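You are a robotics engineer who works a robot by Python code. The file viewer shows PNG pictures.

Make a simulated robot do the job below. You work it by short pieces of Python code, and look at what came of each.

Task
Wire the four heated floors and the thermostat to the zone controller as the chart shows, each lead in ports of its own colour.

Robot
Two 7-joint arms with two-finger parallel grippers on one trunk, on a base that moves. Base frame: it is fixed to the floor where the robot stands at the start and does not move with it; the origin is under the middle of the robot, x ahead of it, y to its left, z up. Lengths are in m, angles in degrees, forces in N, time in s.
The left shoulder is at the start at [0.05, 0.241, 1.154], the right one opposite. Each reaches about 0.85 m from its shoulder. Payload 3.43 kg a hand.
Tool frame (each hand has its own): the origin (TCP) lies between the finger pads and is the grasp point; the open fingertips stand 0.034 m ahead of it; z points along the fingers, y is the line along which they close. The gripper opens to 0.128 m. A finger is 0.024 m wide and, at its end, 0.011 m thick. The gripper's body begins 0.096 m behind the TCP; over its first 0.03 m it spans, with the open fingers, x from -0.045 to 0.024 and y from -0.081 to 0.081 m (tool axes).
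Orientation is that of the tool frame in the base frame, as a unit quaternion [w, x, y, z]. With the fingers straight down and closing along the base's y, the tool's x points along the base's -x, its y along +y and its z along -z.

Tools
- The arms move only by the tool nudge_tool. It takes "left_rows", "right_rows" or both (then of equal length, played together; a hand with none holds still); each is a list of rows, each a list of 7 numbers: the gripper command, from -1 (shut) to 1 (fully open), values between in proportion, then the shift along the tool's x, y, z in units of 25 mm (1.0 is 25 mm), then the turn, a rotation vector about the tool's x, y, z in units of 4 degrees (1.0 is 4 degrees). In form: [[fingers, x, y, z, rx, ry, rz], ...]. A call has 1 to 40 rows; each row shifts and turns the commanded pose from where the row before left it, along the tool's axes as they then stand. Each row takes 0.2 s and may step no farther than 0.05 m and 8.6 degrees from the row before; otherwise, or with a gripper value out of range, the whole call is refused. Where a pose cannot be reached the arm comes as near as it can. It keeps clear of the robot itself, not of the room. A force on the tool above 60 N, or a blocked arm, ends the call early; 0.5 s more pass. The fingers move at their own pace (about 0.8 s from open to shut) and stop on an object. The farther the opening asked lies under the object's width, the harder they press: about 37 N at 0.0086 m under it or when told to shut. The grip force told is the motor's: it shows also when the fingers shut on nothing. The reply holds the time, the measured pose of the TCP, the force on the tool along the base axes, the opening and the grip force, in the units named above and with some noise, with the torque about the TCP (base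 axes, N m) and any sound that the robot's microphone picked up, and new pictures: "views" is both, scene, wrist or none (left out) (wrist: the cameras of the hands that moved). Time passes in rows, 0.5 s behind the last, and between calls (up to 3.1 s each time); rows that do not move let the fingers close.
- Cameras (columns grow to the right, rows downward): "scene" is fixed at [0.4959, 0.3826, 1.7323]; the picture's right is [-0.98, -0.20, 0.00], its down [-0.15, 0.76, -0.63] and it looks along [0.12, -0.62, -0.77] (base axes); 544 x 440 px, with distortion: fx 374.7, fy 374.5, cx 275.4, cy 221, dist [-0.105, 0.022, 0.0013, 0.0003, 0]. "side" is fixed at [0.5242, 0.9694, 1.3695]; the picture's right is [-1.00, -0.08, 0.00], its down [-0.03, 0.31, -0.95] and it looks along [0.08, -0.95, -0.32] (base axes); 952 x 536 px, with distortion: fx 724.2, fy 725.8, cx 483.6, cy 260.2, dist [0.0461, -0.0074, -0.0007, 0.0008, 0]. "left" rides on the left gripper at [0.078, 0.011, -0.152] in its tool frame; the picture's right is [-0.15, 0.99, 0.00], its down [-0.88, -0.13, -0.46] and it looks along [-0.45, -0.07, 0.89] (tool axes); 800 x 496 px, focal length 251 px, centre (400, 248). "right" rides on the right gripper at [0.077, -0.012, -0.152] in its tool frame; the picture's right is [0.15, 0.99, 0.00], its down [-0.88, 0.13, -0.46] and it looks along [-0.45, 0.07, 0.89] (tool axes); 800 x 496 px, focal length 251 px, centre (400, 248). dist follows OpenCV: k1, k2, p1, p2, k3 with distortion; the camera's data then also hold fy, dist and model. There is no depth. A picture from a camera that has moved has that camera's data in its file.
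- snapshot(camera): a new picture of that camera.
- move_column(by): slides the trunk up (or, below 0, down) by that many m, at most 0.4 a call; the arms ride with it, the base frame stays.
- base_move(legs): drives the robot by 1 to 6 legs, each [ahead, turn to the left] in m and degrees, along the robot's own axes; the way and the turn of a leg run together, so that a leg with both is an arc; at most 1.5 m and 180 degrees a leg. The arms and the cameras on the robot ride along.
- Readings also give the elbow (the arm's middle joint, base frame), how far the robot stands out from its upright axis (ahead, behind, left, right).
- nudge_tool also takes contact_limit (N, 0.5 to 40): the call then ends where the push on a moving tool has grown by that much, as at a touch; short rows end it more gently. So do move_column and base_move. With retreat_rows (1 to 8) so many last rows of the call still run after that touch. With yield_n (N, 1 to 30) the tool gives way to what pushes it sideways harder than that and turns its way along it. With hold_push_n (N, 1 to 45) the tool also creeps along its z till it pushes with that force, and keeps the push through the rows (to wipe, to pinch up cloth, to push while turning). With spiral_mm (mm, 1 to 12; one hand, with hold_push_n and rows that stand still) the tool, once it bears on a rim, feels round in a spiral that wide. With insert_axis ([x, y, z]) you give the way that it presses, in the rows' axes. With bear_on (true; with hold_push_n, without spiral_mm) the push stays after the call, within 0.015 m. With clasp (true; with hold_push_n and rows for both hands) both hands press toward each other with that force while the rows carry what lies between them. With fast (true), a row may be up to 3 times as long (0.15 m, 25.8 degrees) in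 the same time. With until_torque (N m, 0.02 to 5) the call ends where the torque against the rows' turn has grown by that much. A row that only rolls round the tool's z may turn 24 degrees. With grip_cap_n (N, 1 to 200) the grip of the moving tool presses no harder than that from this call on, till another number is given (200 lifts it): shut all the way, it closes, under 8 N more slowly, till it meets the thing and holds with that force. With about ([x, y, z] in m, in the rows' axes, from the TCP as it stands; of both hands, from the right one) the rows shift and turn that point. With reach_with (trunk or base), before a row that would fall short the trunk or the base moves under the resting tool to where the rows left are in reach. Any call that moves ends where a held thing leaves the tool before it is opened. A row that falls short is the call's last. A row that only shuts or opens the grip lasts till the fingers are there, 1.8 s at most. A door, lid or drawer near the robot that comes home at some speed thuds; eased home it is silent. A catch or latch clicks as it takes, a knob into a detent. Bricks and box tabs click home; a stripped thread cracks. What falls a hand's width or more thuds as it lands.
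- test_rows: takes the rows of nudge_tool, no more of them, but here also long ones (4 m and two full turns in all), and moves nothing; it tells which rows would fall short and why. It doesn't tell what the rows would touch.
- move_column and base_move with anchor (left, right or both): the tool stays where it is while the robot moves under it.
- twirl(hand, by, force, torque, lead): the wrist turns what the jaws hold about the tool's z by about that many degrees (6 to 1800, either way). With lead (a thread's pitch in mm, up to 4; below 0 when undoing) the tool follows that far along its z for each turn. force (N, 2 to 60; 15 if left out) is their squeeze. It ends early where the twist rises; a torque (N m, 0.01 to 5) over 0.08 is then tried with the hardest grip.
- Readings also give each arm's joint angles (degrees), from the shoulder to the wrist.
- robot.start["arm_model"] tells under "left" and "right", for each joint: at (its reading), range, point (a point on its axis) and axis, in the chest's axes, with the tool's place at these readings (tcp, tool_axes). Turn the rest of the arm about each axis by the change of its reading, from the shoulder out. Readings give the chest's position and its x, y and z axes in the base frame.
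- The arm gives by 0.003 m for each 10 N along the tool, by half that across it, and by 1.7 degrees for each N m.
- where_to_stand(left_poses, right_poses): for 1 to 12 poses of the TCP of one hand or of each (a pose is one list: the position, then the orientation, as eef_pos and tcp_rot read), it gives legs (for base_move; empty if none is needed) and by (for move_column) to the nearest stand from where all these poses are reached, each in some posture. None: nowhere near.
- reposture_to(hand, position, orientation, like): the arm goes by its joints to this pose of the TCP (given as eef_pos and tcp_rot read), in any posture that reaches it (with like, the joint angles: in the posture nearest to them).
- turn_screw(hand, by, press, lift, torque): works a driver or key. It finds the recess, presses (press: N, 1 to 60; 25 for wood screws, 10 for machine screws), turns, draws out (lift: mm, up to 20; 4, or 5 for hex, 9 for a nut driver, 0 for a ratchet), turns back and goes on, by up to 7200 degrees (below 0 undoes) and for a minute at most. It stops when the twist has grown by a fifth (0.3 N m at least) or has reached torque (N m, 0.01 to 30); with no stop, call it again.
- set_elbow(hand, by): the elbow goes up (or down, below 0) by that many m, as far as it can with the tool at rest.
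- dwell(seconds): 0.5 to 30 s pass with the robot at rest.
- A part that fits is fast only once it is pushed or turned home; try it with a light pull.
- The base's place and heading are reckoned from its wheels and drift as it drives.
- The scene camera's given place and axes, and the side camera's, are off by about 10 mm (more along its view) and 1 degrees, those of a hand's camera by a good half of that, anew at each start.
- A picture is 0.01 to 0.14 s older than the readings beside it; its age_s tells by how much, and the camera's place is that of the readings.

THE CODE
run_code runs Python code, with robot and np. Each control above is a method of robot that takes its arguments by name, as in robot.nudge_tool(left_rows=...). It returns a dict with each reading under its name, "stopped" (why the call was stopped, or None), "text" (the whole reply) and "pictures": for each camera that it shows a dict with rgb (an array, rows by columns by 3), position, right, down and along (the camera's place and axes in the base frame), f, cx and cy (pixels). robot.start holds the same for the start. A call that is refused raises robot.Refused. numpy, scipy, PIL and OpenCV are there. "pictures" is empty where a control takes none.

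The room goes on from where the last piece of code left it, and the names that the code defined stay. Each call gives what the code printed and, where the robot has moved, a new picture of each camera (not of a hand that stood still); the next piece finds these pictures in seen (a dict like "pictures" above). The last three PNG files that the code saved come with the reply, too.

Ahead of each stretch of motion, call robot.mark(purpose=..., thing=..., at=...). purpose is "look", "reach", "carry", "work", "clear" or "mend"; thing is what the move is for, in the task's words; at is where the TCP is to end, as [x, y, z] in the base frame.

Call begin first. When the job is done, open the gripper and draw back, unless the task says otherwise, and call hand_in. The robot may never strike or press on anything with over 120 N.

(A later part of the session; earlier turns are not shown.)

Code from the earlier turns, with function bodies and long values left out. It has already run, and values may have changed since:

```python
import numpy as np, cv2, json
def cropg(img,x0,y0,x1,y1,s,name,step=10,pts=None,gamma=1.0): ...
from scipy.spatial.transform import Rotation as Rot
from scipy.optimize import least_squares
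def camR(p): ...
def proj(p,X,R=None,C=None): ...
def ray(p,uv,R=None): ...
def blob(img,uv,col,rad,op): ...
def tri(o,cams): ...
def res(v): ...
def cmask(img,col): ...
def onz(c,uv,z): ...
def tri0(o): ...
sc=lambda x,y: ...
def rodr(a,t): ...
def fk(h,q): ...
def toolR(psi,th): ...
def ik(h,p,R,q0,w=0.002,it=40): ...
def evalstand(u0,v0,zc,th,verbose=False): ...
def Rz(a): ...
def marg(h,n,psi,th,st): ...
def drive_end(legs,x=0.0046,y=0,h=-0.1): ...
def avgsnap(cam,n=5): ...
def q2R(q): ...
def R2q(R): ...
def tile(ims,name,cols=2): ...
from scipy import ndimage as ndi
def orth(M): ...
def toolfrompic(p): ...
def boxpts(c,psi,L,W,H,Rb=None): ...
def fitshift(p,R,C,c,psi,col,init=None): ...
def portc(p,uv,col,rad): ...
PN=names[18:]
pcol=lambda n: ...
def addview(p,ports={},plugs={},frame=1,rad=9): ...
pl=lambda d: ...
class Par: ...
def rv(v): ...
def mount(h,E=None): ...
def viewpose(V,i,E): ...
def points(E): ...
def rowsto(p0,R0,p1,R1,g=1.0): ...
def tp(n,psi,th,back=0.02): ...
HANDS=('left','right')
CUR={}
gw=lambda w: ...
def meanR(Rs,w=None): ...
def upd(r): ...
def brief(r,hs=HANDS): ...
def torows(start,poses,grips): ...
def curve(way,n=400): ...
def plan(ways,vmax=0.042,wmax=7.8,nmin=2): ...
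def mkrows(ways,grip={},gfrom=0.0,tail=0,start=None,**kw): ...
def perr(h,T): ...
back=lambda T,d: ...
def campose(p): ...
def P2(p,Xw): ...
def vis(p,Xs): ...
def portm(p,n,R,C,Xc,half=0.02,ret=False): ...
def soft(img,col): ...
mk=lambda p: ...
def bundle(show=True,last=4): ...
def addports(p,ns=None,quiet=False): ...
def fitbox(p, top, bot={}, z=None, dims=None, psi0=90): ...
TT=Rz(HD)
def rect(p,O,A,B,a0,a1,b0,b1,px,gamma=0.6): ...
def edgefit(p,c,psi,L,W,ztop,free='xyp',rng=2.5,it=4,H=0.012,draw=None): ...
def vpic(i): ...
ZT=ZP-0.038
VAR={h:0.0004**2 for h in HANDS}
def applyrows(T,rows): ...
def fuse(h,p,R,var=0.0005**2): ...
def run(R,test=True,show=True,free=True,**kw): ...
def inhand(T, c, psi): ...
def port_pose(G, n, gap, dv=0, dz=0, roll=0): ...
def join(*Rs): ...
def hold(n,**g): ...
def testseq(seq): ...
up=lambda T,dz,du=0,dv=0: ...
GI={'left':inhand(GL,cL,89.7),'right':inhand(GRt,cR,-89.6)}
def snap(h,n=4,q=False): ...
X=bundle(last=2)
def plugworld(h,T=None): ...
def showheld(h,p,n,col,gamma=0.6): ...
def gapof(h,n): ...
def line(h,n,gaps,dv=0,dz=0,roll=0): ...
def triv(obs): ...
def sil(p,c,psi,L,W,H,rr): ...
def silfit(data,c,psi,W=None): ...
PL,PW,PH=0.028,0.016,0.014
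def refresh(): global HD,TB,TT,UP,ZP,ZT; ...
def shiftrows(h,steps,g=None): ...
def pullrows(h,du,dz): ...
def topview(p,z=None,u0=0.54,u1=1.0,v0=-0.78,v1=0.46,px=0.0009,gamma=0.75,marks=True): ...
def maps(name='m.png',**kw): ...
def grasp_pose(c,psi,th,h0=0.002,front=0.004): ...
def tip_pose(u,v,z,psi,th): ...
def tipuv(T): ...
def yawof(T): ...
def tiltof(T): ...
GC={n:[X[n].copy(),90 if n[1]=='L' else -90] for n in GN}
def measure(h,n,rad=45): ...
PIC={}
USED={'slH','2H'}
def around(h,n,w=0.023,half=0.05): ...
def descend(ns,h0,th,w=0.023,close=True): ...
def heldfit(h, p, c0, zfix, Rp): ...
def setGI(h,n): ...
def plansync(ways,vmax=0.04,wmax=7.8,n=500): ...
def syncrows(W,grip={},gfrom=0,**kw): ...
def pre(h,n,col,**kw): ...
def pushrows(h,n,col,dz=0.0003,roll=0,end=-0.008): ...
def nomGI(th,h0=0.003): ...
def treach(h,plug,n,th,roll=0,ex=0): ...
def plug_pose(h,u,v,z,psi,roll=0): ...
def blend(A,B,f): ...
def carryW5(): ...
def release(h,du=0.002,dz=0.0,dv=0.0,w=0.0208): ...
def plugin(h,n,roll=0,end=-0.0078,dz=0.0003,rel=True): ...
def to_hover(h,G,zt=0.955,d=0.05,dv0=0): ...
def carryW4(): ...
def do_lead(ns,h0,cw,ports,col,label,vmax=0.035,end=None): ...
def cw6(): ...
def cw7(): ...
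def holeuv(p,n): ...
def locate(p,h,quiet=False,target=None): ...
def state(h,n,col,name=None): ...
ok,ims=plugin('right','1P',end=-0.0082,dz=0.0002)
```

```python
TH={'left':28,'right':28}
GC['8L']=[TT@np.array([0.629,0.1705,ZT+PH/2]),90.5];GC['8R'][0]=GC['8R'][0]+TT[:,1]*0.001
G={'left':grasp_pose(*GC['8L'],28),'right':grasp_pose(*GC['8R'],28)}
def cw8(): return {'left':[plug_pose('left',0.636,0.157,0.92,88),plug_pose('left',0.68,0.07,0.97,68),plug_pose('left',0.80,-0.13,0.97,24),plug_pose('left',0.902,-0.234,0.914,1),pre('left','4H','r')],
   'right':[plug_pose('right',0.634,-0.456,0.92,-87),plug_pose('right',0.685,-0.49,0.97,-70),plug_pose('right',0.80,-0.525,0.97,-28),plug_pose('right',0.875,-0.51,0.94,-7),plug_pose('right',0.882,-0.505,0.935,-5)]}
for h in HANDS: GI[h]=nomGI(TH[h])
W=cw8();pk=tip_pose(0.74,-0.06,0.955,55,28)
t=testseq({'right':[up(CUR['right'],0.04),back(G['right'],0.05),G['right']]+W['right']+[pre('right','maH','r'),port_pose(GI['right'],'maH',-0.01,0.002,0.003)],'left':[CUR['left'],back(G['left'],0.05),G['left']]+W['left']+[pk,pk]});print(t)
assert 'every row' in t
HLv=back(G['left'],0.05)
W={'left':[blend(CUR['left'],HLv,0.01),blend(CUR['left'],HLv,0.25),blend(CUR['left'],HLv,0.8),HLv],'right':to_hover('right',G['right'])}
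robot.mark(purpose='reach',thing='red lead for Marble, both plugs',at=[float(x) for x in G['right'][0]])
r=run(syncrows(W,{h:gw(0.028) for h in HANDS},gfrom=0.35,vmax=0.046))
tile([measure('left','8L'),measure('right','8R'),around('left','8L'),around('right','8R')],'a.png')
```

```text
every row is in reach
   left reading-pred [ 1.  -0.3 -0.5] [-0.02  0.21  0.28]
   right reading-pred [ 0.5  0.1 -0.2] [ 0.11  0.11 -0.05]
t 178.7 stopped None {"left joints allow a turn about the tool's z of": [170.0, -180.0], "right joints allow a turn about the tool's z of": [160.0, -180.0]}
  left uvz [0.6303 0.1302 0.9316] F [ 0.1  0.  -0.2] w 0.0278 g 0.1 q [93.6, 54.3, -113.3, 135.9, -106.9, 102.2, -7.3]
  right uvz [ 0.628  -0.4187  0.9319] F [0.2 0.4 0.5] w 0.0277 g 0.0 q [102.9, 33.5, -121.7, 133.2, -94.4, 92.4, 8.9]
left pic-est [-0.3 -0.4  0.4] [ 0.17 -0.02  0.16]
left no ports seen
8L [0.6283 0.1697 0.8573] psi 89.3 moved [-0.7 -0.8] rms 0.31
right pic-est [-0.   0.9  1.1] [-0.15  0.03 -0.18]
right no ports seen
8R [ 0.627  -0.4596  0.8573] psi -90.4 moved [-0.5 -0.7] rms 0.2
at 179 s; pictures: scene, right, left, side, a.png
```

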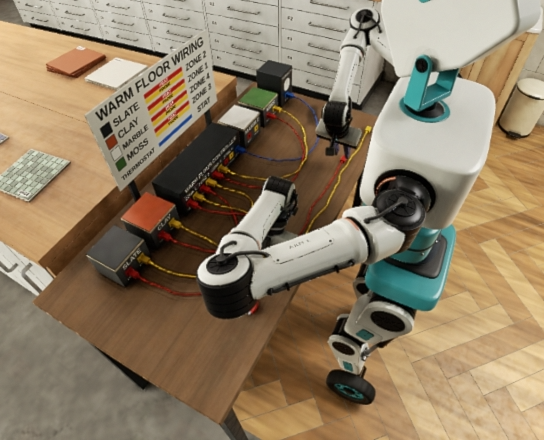

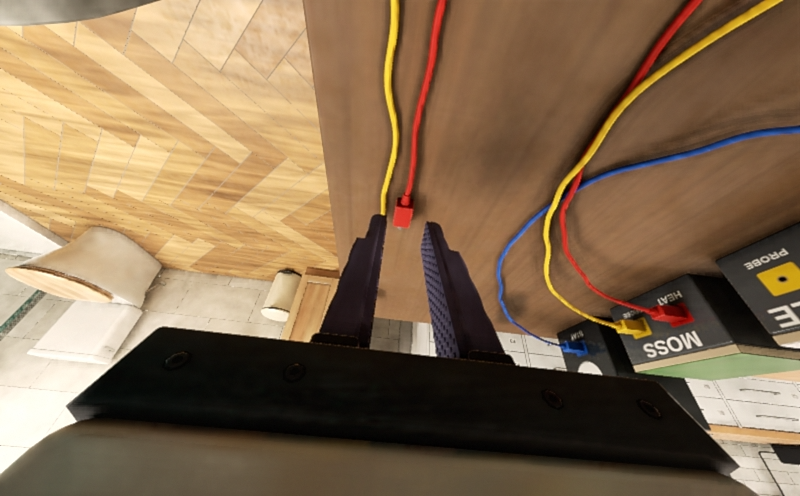

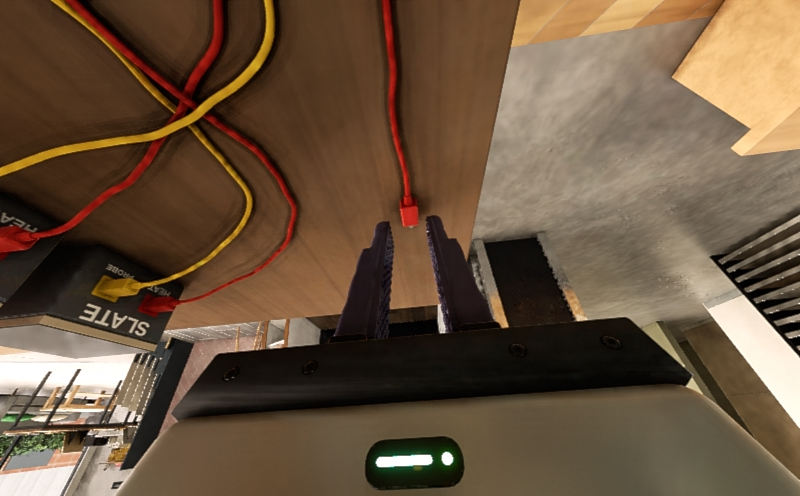

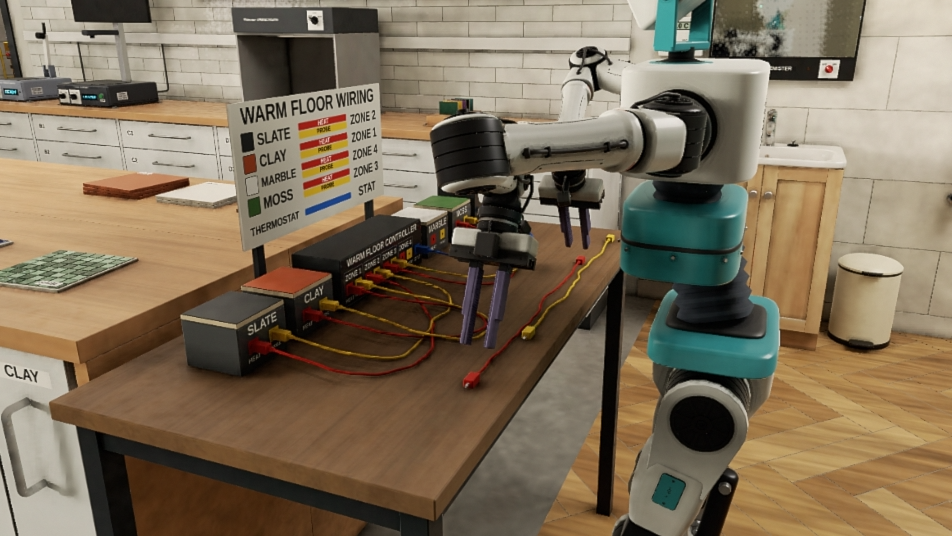

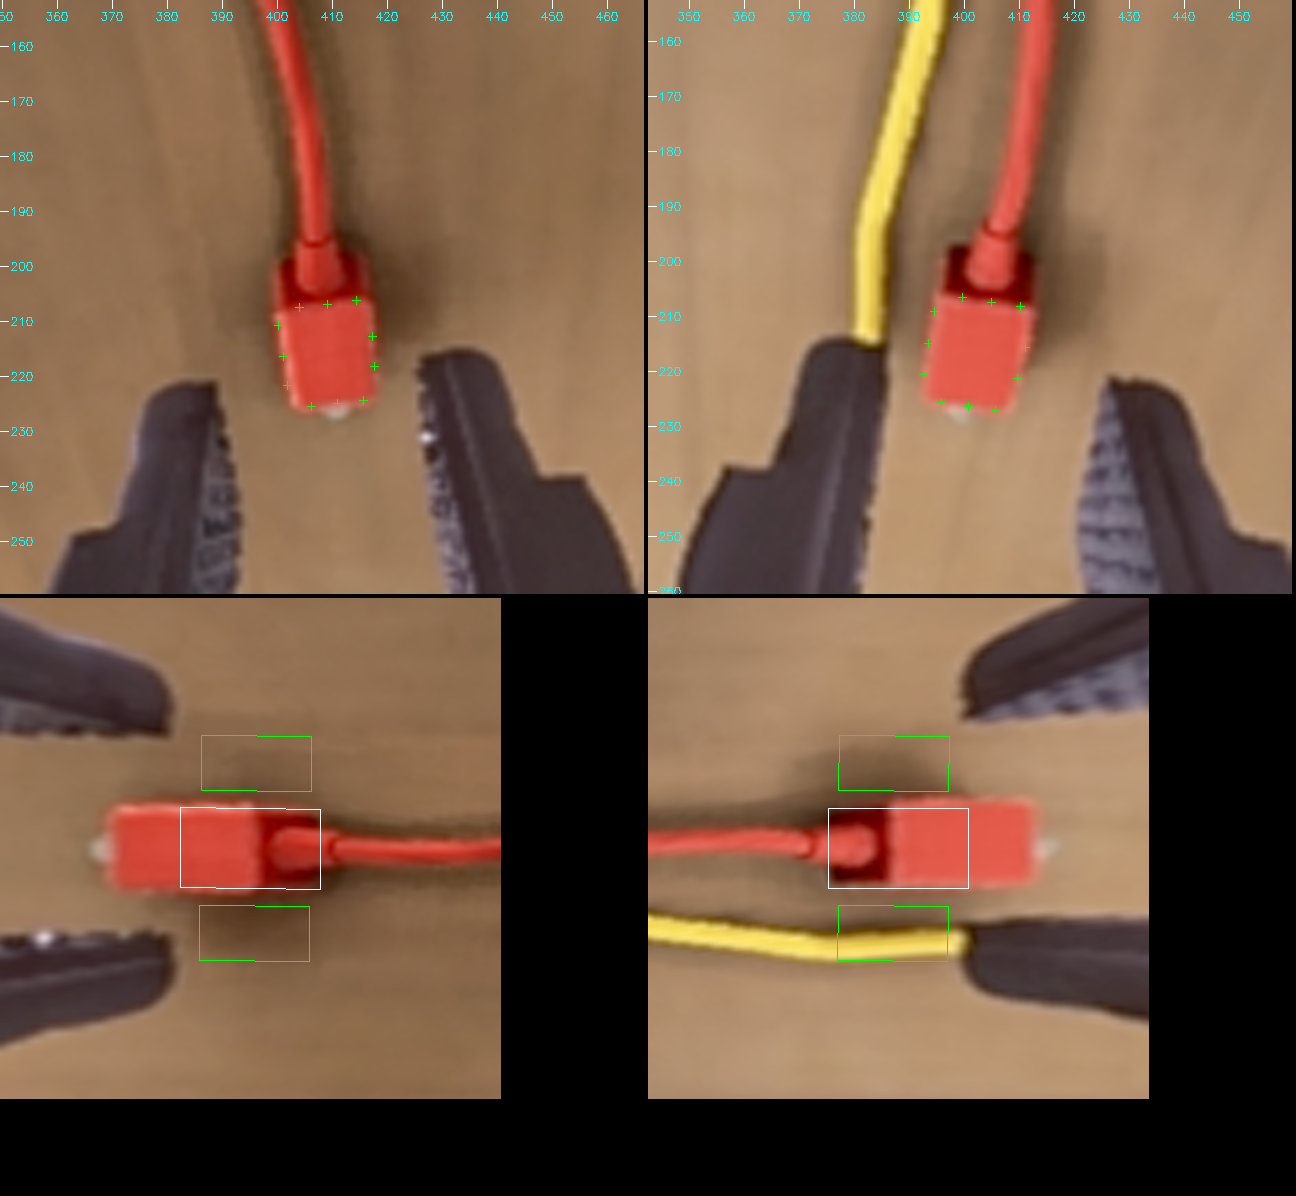

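```python
ims=do_lead({'left':'8L','right':'8R'},{'left':0.003,'right':0.0044},cw8,{'left':'4H'},'r','red lead for Zone 4 HEAT and Marble HEAT')
tile(ims,'a.png',1)
```

```text
every row is in reach
   left reading-pred [-0.3  0.2  0.1] [-0.21  0.14 -0.08]
   right reading-pred [ 0.6 -0.3  0.4] [0.11 0.11 0.35]
t 180.8 stopped None {"left joints allow a turn about the tool's z of": [170.0, -190.0], "right joints allow a turn about the tool's z of": [170.0, -180.0]}
  left uvz [0.6278 0.1534 0.889 ] F [0.2 1.1 0.7] w 0.015 g 36.6 q [88.8, 58.1, -118.1, 134.0, -117.1, 97.3, -11.3]
  right uvz [ 0.6277 -0.4433  0.8907] F [ 0.4  0.1 -0.5] w 0.0147 g 37.1 q [98.4, 36.8, -127.5, 132.0, -103.6, 89.3, 7.6]
left no ports seen
left in hand [-0.0003  0.      0.036 ] side -0.3 edges -2.5 16 0.6 60 tilt 27.9 K 3.1
right no ports seen
right in hand [0.0015 0.     0.0368] side -0.3 edges 1.2 14 -0.5 36 tilt 27.9 K 4.6
rows 20 sep [0.581 0.58  0.576 0.566 0.553 0.539 0.523 0.503 0.483 0.463 0.442 0.421 0.399 0.375 0.35  0.324 0.3   0.282 0.275 0.274 0.275]
   left reading-pred [ 0.7 -1.8 -1.2] [ 0.03 -0.17  0.03]
   right reading-pred [-0.8  0.2 -0.1] [-0.03 -0.21 -0.01]
t 185.3 stopped None {"left joints allow a turn about the tool's z of": [70.0, -300.0], "right joints allow a turn about the tool's z of": [290.0, -60.0]}
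  left uvz [ 0.9155 -0.2379  0.9213] F [-0.3  0.5 -0.4] w 0.015 g 37.1 q [91.4, -3.2, -109.5, 69.8, -110.7, 65.1, -98.9]
  right uvz [ 0.8654 -0.5034  0.9681] F [-0.3 -0.3  0.8] w 0.0147 g 37.2 q [111.9, 62.1, -124.8, 111.9, -112.5, 57.1, -116.2]
left located by ['maH', 'maP', '4H'] shift [-0.2  0.3  1.3] [ 0.01 -0.01 -0.08] rms 0.41
left 4H gap,dv,dz [19.4 -1.5  0.6] rot [ 0.  -0.2 -0.1]
at 185 s; pictures: scene, right, left, side, a.png
```

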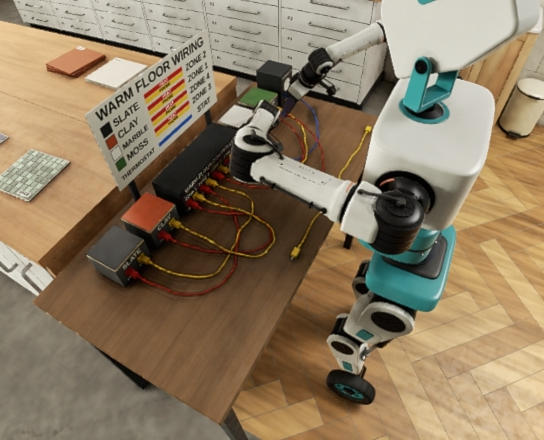

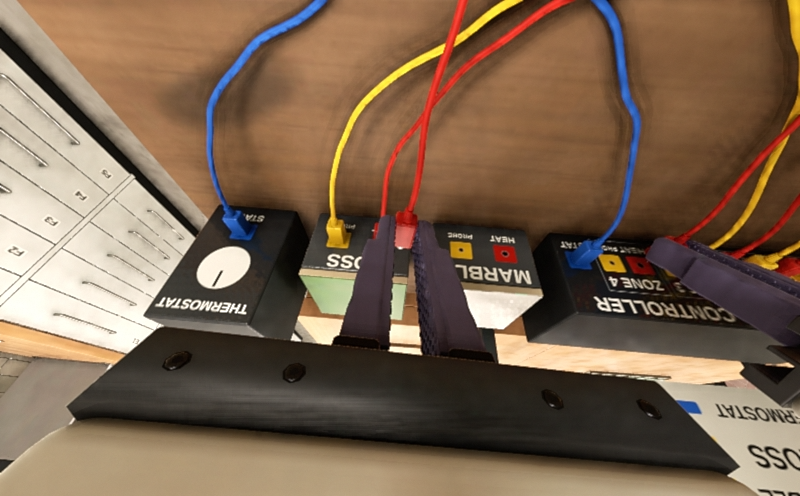

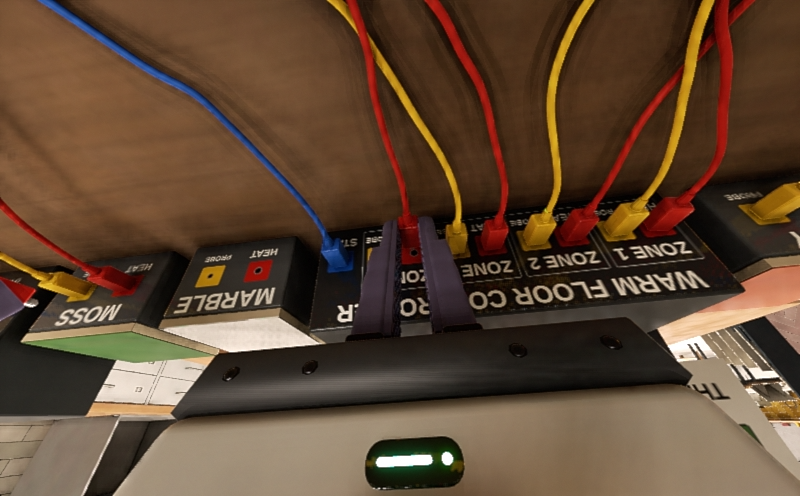

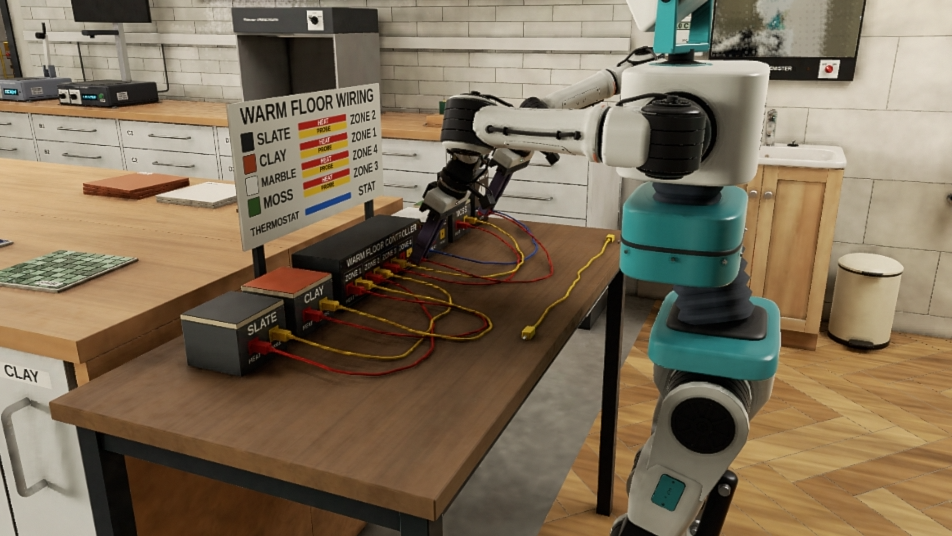

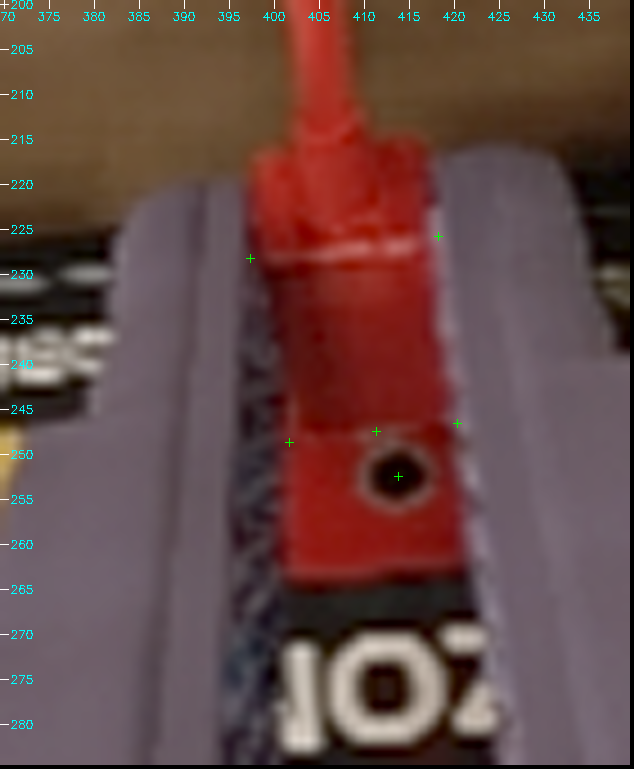

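```python
import inspect
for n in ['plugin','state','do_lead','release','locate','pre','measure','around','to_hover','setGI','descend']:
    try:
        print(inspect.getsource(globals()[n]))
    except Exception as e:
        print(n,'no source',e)
print(GC.keys()); print(TH); print(cw8)
```

```text
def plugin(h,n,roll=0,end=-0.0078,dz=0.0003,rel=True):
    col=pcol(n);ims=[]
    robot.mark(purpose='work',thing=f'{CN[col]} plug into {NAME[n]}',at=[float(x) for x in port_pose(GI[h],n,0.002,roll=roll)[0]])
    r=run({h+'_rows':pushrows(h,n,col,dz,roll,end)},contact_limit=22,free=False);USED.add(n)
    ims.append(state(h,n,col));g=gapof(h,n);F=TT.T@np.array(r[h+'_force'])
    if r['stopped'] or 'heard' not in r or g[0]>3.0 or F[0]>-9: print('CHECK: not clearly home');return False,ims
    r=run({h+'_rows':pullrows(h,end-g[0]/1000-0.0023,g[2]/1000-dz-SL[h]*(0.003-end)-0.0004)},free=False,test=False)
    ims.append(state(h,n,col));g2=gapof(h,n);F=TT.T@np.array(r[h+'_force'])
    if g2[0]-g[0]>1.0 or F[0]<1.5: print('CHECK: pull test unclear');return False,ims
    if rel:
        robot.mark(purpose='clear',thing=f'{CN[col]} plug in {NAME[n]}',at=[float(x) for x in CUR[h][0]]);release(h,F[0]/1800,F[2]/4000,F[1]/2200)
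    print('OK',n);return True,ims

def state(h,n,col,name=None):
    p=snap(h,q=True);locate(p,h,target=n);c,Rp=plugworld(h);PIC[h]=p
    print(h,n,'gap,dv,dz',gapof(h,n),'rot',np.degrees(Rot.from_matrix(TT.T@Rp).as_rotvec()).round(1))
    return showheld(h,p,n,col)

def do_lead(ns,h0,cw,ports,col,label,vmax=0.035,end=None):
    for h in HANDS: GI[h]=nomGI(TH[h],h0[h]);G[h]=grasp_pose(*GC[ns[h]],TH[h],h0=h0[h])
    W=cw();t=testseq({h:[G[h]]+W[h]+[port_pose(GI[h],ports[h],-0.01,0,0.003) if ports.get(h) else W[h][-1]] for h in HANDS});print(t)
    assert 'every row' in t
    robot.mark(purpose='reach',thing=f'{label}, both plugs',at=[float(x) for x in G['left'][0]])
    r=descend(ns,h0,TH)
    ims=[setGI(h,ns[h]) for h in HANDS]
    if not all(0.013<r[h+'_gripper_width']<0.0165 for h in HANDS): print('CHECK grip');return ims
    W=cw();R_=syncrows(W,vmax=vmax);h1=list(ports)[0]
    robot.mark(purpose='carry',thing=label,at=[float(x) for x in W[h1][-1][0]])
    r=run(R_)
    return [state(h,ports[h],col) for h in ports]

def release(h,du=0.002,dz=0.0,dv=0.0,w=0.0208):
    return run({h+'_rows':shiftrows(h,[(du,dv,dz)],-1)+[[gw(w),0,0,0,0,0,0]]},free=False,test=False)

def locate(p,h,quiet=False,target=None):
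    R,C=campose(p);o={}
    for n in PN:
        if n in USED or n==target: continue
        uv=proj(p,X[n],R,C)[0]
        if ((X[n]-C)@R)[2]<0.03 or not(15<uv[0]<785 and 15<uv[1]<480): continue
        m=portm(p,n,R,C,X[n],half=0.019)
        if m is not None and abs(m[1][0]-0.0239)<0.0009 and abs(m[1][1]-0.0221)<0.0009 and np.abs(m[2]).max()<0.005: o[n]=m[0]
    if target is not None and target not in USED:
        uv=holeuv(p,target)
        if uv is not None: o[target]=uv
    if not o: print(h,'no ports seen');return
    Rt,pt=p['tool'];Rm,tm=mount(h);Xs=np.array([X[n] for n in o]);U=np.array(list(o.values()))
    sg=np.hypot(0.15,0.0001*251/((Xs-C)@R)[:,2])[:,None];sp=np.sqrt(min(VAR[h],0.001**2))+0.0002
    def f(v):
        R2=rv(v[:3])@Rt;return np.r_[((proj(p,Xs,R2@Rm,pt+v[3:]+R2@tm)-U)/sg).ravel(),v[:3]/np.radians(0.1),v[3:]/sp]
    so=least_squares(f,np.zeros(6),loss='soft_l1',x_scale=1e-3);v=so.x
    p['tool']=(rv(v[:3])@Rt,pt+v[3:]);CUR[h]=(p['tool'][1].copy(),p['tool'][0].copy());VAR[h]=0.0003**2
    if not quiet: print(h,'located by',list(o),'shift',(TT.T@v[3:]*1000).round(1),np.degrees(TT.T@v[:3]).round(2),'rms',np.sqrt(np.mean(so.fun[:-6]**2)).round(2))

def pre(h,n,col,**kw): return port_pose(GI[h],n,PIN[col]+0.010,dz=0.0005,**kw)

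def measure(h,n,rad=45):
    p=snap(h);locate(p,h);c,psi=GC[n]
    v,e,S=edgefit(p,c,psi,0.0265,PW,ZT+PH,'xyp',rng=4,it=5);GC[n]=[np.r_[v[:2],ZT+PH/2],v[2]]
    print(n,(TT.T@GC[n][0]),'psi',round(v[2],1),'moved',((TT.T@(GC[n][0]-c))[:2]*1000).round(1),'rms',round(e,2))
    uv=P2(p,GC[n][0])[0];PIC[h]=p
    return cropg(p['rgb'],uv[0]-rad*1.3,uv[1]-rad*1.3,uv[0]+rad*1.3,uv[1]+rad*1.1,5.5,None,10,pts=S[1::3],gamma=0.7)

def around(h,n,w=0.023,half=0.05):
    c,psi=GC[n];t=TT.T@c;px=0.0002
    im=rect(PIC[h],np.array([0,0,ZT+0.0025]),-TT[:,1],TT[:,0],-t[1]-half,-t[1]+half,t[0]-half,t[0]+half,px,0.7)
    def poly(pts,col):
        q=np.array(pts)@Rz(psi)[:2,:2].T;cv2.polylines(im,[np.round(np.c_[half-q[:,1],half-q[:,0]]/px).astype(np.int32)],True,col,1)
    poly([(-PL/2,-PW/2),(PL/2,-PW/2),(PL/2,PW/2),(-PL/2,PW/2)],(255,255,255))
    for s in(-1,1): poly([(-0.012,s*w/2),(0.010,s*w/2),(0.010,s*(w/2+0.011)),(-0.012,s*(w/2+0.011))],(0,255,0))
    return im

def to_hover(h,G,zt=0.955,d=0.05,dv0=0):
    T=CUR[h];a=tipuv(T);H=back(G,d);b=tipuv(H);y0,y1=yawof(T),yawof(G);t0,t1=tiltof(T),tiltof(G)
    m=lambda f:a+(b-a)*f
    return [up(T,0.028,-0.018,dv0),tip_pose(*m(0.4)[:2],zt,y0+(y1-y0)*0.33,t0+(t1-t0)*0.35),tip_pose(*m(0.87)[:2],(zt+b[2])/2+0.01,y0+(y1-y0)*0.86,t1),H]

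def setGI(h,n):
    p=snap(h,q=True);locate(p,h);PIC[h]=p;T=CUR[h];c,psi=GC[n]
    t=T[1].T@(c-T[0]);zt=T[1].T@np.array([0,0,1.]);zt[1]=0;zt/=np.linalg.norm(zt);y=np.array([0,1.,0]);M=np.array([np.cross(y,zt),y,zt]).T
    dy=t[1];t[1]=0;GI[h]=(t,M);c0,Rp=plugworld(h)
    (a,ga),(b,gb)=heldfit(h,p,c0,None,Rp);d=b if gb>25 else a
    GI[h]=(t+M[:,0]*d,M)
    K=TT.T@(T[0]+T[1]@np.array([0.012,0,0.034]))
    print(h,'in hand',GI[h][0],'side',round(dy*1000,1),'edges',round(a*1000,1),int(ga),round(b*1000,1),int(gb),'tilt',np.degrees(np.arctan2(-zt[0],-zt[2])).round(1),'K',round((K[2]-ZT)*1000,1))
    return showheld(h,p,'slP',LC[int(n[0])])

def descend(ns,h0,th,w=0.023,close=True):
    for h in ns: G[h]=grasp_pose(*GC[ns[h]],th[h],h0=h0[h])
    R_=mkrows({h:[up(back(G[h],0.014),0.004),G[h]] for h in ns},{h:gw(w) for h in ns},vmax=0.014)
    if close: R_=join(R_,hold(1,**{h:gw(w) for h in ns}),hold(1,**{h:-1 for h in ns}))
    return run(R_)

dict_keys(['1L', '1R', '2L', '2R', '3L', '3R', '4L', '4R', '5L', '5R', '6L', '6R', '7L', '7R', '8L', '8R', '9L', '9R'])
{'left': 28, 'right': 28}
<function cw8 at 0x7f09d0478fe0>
at 185 s; pictures: none, as the robot has not moved
```

```python
ok,ims=plugin('left','4H');tile(ims,'a',2);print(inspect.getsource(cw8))
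```

```text
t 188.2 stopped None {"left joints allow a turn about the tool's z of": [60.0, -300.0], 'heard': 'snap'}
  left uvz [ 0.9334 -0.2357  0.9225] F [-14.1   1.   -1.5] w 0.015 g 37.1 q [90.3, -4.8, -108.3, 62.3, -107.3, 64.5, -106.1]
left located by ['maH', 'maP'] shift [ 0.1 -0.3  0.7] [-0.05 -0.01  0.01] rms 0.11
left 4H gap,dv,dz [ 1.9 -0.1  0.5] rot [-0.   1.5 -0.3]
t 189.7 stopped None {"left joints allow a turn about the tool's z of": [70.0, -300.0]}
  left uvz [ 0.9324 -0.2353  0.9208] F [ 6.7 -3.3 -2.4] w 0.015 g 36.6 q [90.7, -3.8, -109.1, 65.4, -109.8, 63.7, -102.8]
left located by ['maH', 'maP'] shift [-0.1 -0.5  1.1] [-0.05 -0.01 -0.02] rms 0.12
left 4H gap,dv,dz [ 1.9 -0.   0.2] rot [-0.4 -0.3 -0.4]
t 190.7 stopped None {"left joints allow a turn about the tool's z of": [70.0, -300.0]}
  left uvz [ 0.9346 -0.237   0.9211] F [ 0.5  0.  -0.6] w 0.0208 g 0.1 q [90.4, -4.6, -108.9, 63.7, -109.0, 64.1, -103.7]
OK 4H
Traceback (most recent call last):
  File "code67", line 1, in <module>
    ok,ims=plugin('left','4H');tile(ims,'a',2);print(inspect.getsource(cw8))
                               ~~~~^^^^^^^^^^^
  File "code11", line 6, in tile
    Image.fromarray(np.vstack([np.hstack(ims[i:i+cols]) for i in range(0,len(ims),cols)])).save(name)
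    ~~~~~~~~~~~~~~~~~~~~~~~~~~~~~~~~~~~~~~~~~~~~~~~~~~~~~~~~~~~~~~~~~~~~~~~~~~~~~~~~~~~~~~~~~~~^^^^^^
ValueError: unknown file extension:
at 191 s; pictures: scene, left, side
```

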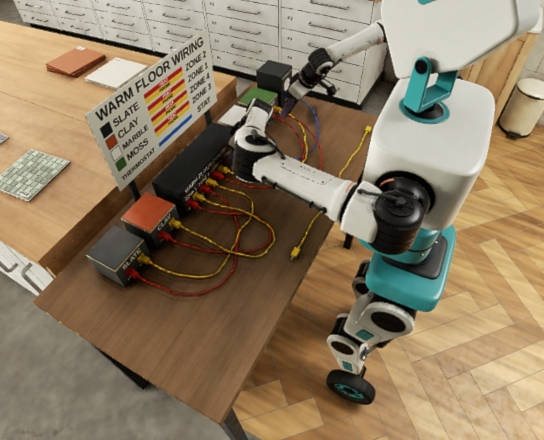

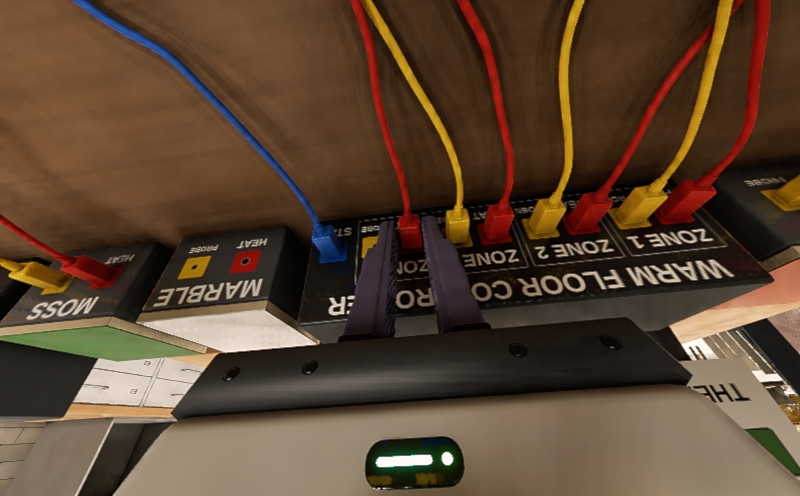

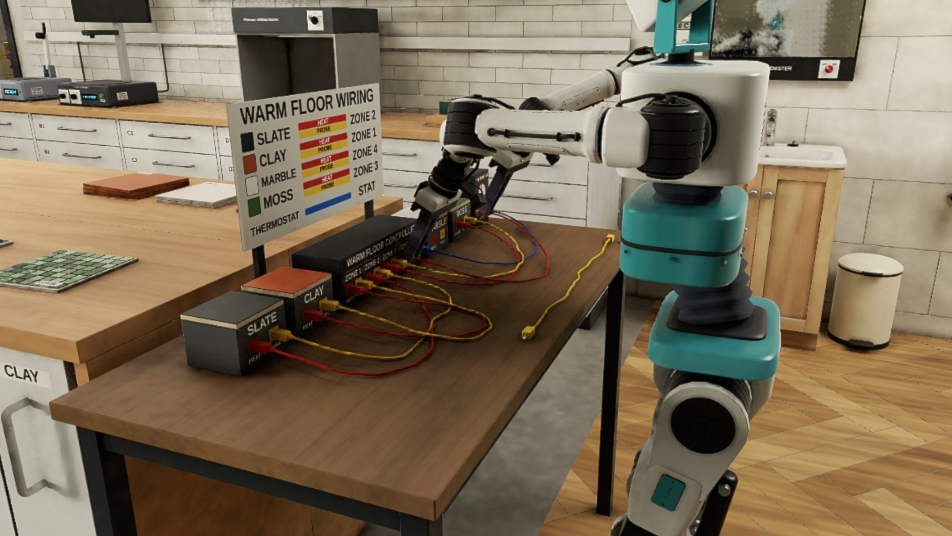

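```python
tile(ims,'a.png',2)
print(GC['9L'],GC['9R'],TT.T@GC['9L'][0],TT.T@GC['9R'][0])
```

```text
[array([ 0.5714, -0.2002,  0.8582]), 90] [array([ 0.3877, -0.808 ,  0.8582]), -90] [ 0.6049 -0.0272  0.8582] [ 0.6039 -0.6622  0.8582]
at 191 s; pictures: a.png
```

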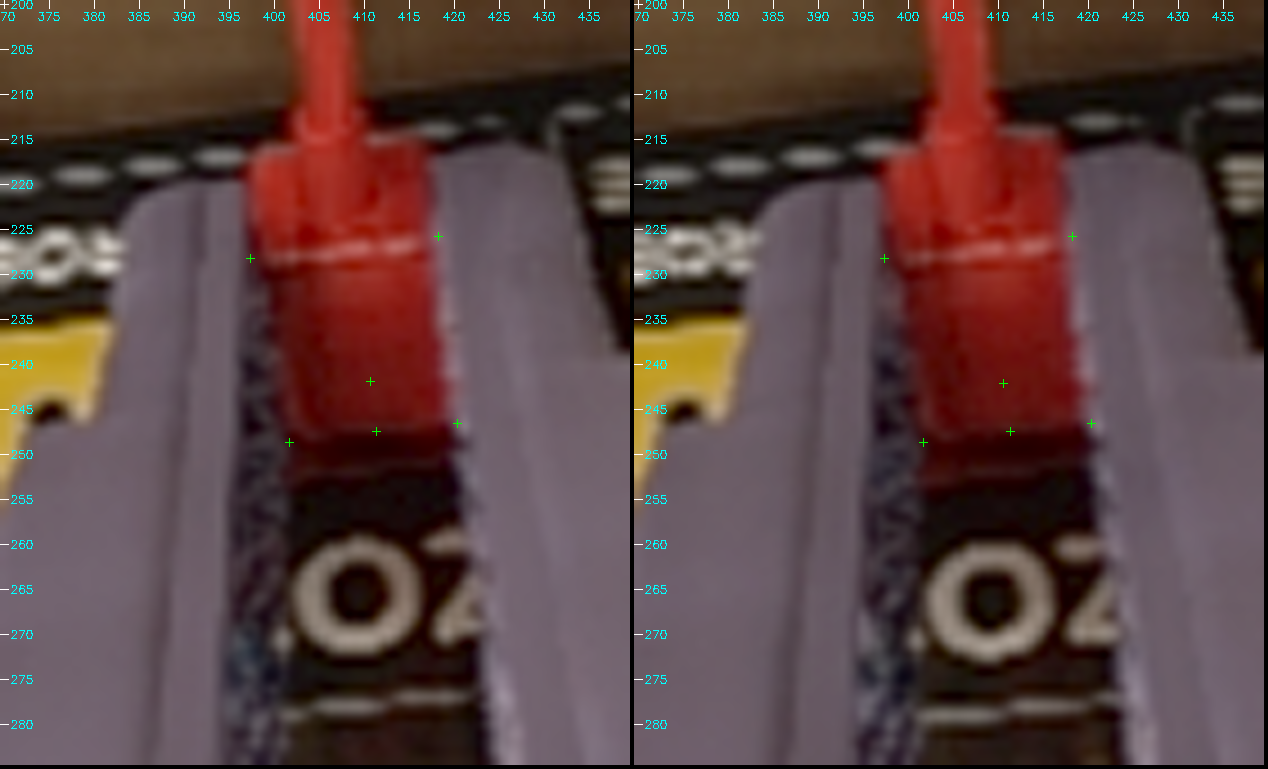

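```python
W={'left':[up(CUR['left'],0.03,-0.016),tip_pose(0.84,-0.17,0.955,25,28),tip_pose(0.74,-0.09,0.955,55,28)],'right':[plug_pose('right',0.884,-0.49,0.936,-4),plug_pose('right',0.902,-0.40,0.92,0),pre('right','maH','r')]}
R_=syncrows(W,{'left':gw(0.028)},gfrom=0.4,vmax=0.035)
robot.mark(purpose='carry',thing='red plug to Marble HEAT',at=[float(x) for x in W['right'][-1][0]])
r=run(R_)
tile([state('right','maH','r')],'a.png',1)
```

```text
left reading-pred [-1.4  0.7  0.3] [-0.15 -0.47  0.02]
   right reading-pred [ 0.5 -1.1 -2.3] [0.12 0.   0.05]
t 193.4 stopped None {"left joints allow a turn about the tool's z of": [140.0, -200.0], "right joints allow a turn about the tool's z of": [330.0, -70.0]}
  left uvz [ 0.7295 -0.1024  0.9853] F [ 0.4 -0.2 -0.2] w 0.0277 g 0.0 q [101.3, 9.7, -105.4, 111.0, -97.0, 98.7, -26.1]
  right uvz [ 0.9164 -0.3902  0.9217] F [-0.3 -0.2  0. ] w 0.0147 g 37.4 q [100.5, 40.1, -120.8, 98.8, -114.6, 52.7, -108.0]
right located by ['4P', 'maP', 'maH'] shift [ 0.1 -0.6  0.6] [-0.01 -0.01  0.01] rms 0.46
right maH gap,dv,dz [19.5 -1.1 -0.1] rot [ 0.1 -0.   0. ]
at 193 s; pictures: scene, right, left, side, a.png
```

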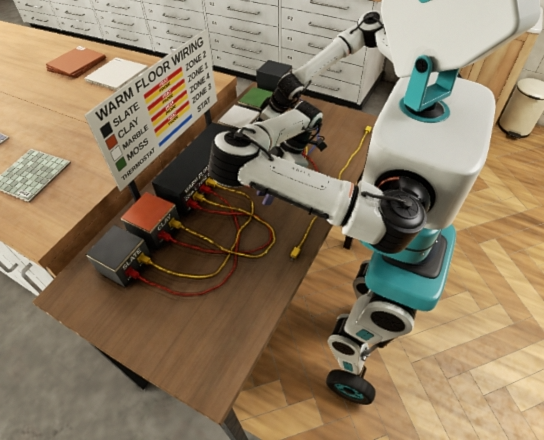

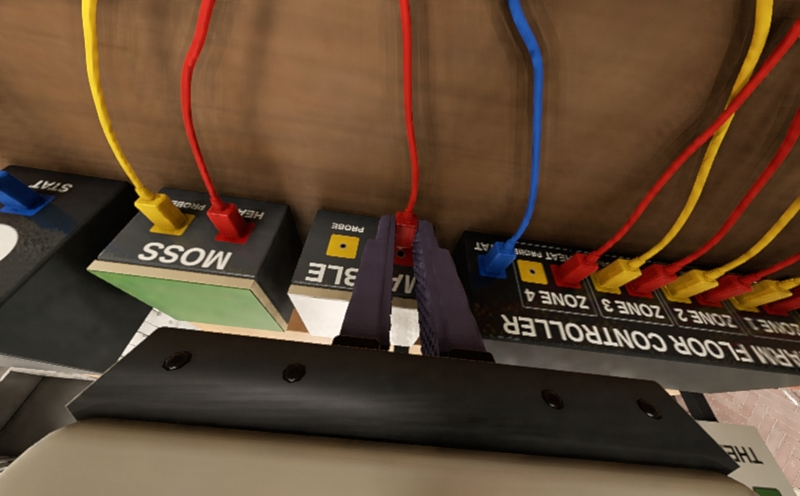

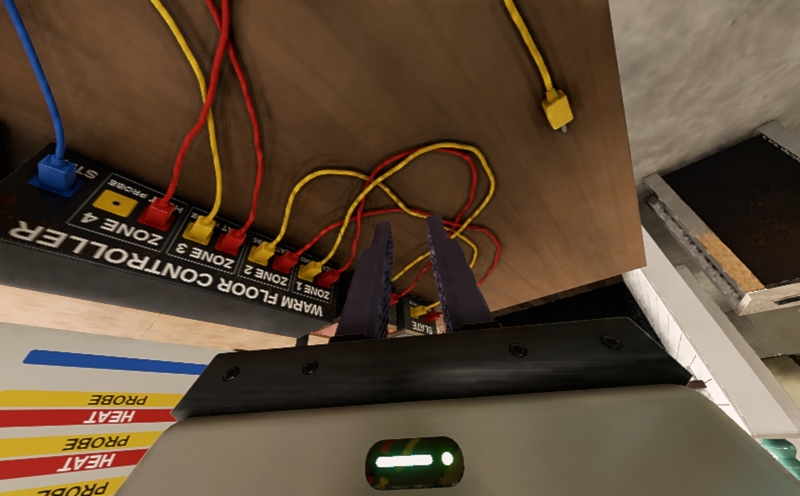

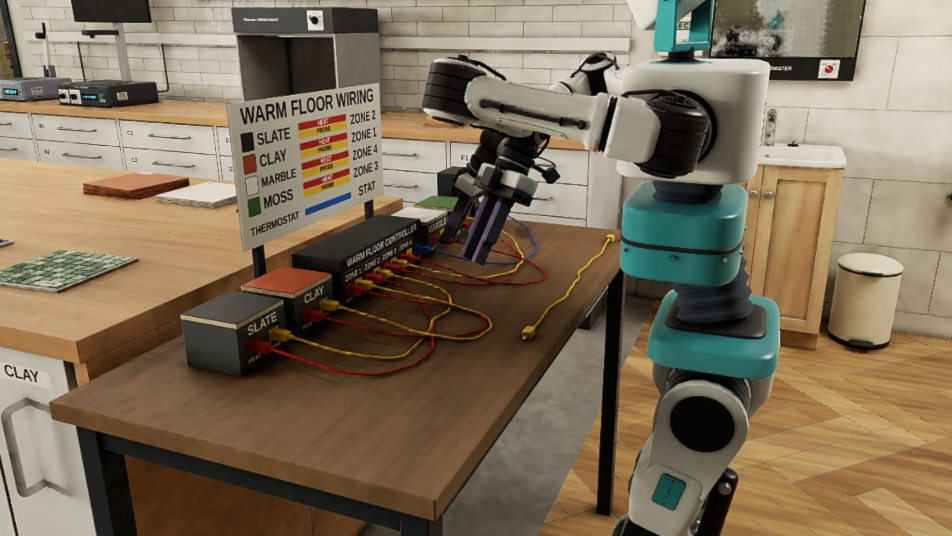

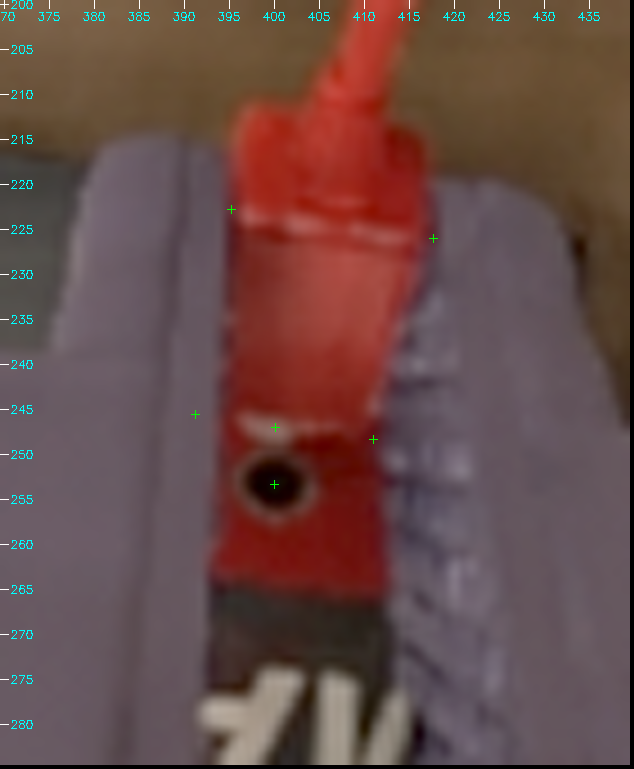

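```python
ok,ims=plugin('right','maH');tile(ims,'a.png',2)
```

```text
t 196.3 stopped None {"right joints allow a turn about the tool's z of": [300.0, -60.0], 'heard': 'snap'}
  right uvz [ 0.9359 -0.3884  0.9244] F [-15.   -1.5   0.8] w 0.0147 g 36.8 q [99.6, 36.9, -119.7, 92.0, -109.1, 52.8, -113.7]
right located by ['4P', 'maP'] shift [ 0.  -0.3  0.1] [-0.04 -0.    0.02] rms 0.16
right maH gap,dv,dz [1.2 0.3 0.2] rot [-0.4  1.4 -0. ]
t 197.6 stopped None {"right joints allow a turn about the tool's z of": [300.0, -70.0]}
  right uvz [ 0.9353 -0.3885  0.9234] F [ 2.6 -0.2 -0.9] w 0.0147 g 37.4 q [99.6, 37.8, -119.9, 94.1, -112.5, 52.2, -110.8]
right located by ['4P', 'maP'] shift [-0.3 -0.4 -0.1] [-0.03  0.    0.02] rms 0.15
right maH gap,dv,dz [1.1 0.3 0. ] rot [-0.2 -0.  -0. ]
t 198.5 stopped None {"right joints allow a turn about the tool's z of": [300.0, -60.0]}
  right uvz [ 0.9341 -0.3872  0.923 ] F [ 0.1  0.3 -0.8] w 0.0207 g 0.0 q [99.4, 37.7, -119.9, 94.1, -112.7, 52.2, -110.5]
OK maH
at 199 s; pictures: scene, right, side, a.png
```

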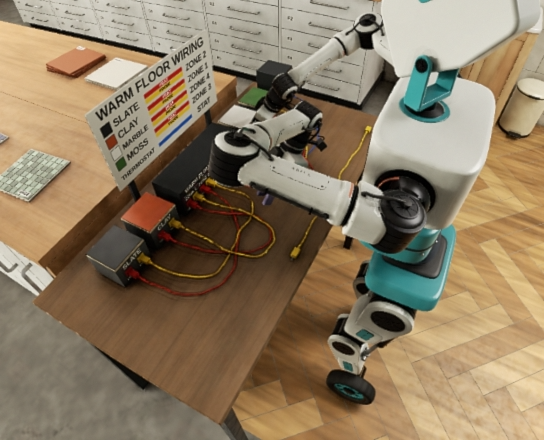

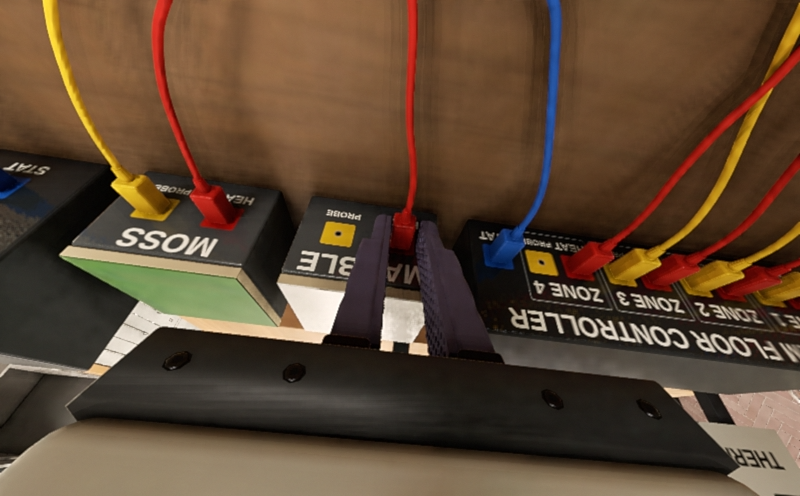

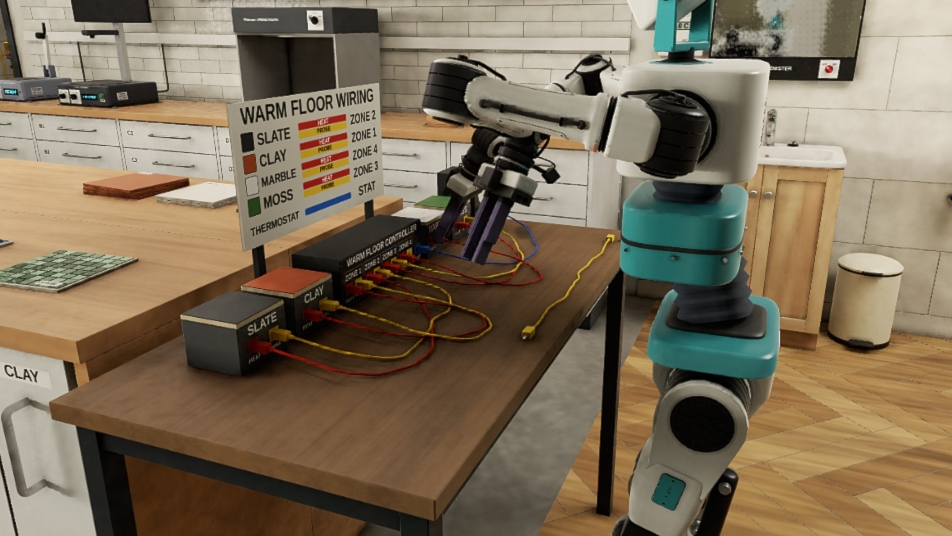

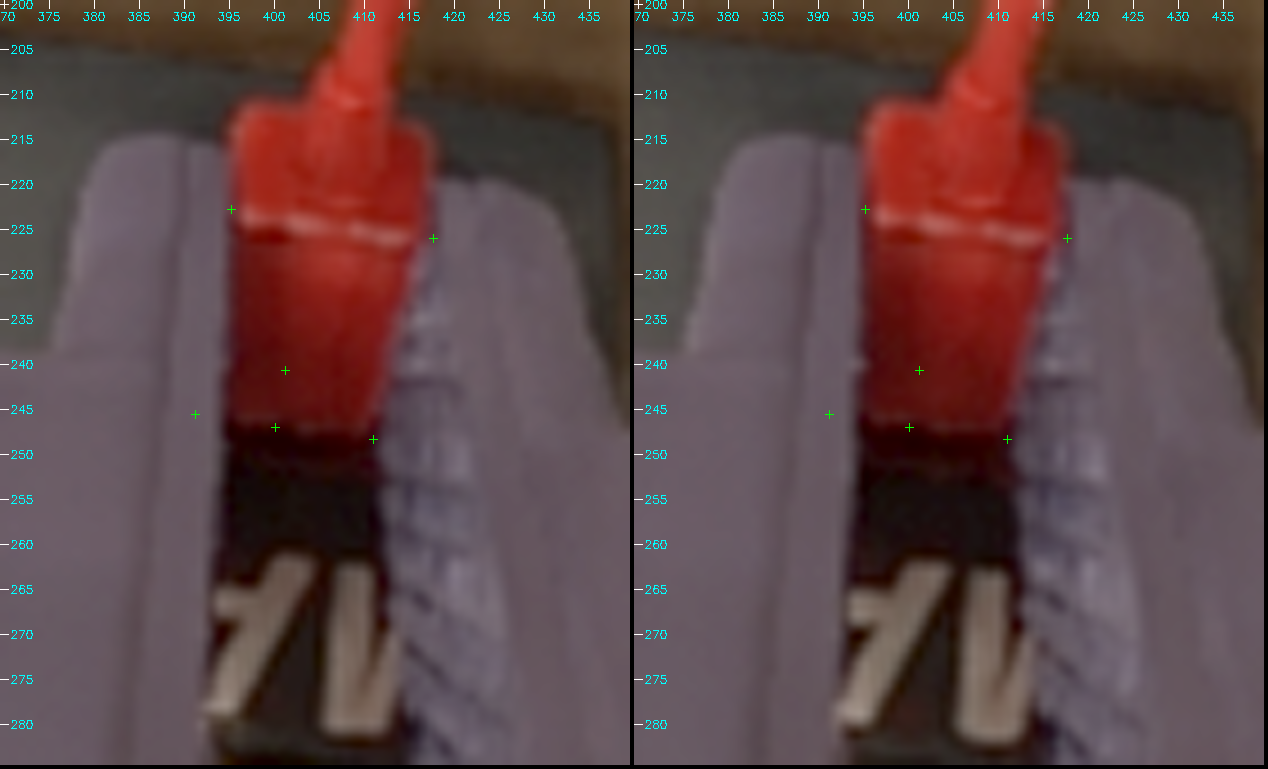

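```python
TH={'left':28,'right':28}
ns={'left':'9L','right':'9R'};h0={'left':0.003,'right':0.003}
G={h:grasp_pose(*GC[ns[h]],TH[h],h0=h0[h]) for h in HANDS}
GIsave=dict(GI)
def cw9(): return {'left':[plug_pose('left',0.613,-0.043,0.92,88),plug_pose('left',0.68,-0.09,0.97,62),plug_pose('left',0.80,-0.19,0.97,22),plug_pose('left',0.902,-0.267,0.914,1),pre('left','4P','y')],
   'right':[plug_pose('right',0.612,-0.648,0.92,-87),plug_pose('right',0.68,-0.63,0.97,-62),plug_pose('right',0.80,-0.585,0.97,-24),plug_pose('right',0.875,-0.547,0.94,-7),plug_pose('right',0.882,-0.54,0.935,-5)]}
for h in HANDS: GI[h]=nomGI(TH[h],h0[h])
W={'left':[blend(CUR['left'],back(G['left'],0.05),f) for f in (0.01,0.25,0.8,1)],'right':to_hover('right',G['right'])}
C=cw9()
print(testseq({h:W[h]+[G[h]]+C[h]+[port_pose(GI[h],'4P',-0.01,0,0.003) if h=='left' else C[h][-1]] for h in HANDS}))
for h in HANDS: print(h,[(np.round(tipuv(T),3),round(yawof(T)),round(tiltof(T))) for T in W[h]])
GI.update(GIsave)
m=maps();print(type(m))
```

```text
every row is in reach
left [(array([ 0.737, -0.089,  0.955]), 55, 28), (array([ 0.705, -0.079,  0.942]), 64, 28), (array([ 0.632, -0.058,  0.914]), 83, 28), (array([ 0.605, -0.051,  0.903]), 90, 28)]
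right [(array([ 0.932, -0.387,  0.921]), 0, 28), (array([ 0.812, -0.488,  0.955]), -30, 28), (array([ 0.649, -0.606,  0.939]), -77, 28), (array([ 0.604, -0.638,  0.903]), -90, 28)]
<class 'NoneType'>
at 199 s; pictures: scene, side, m.png
```

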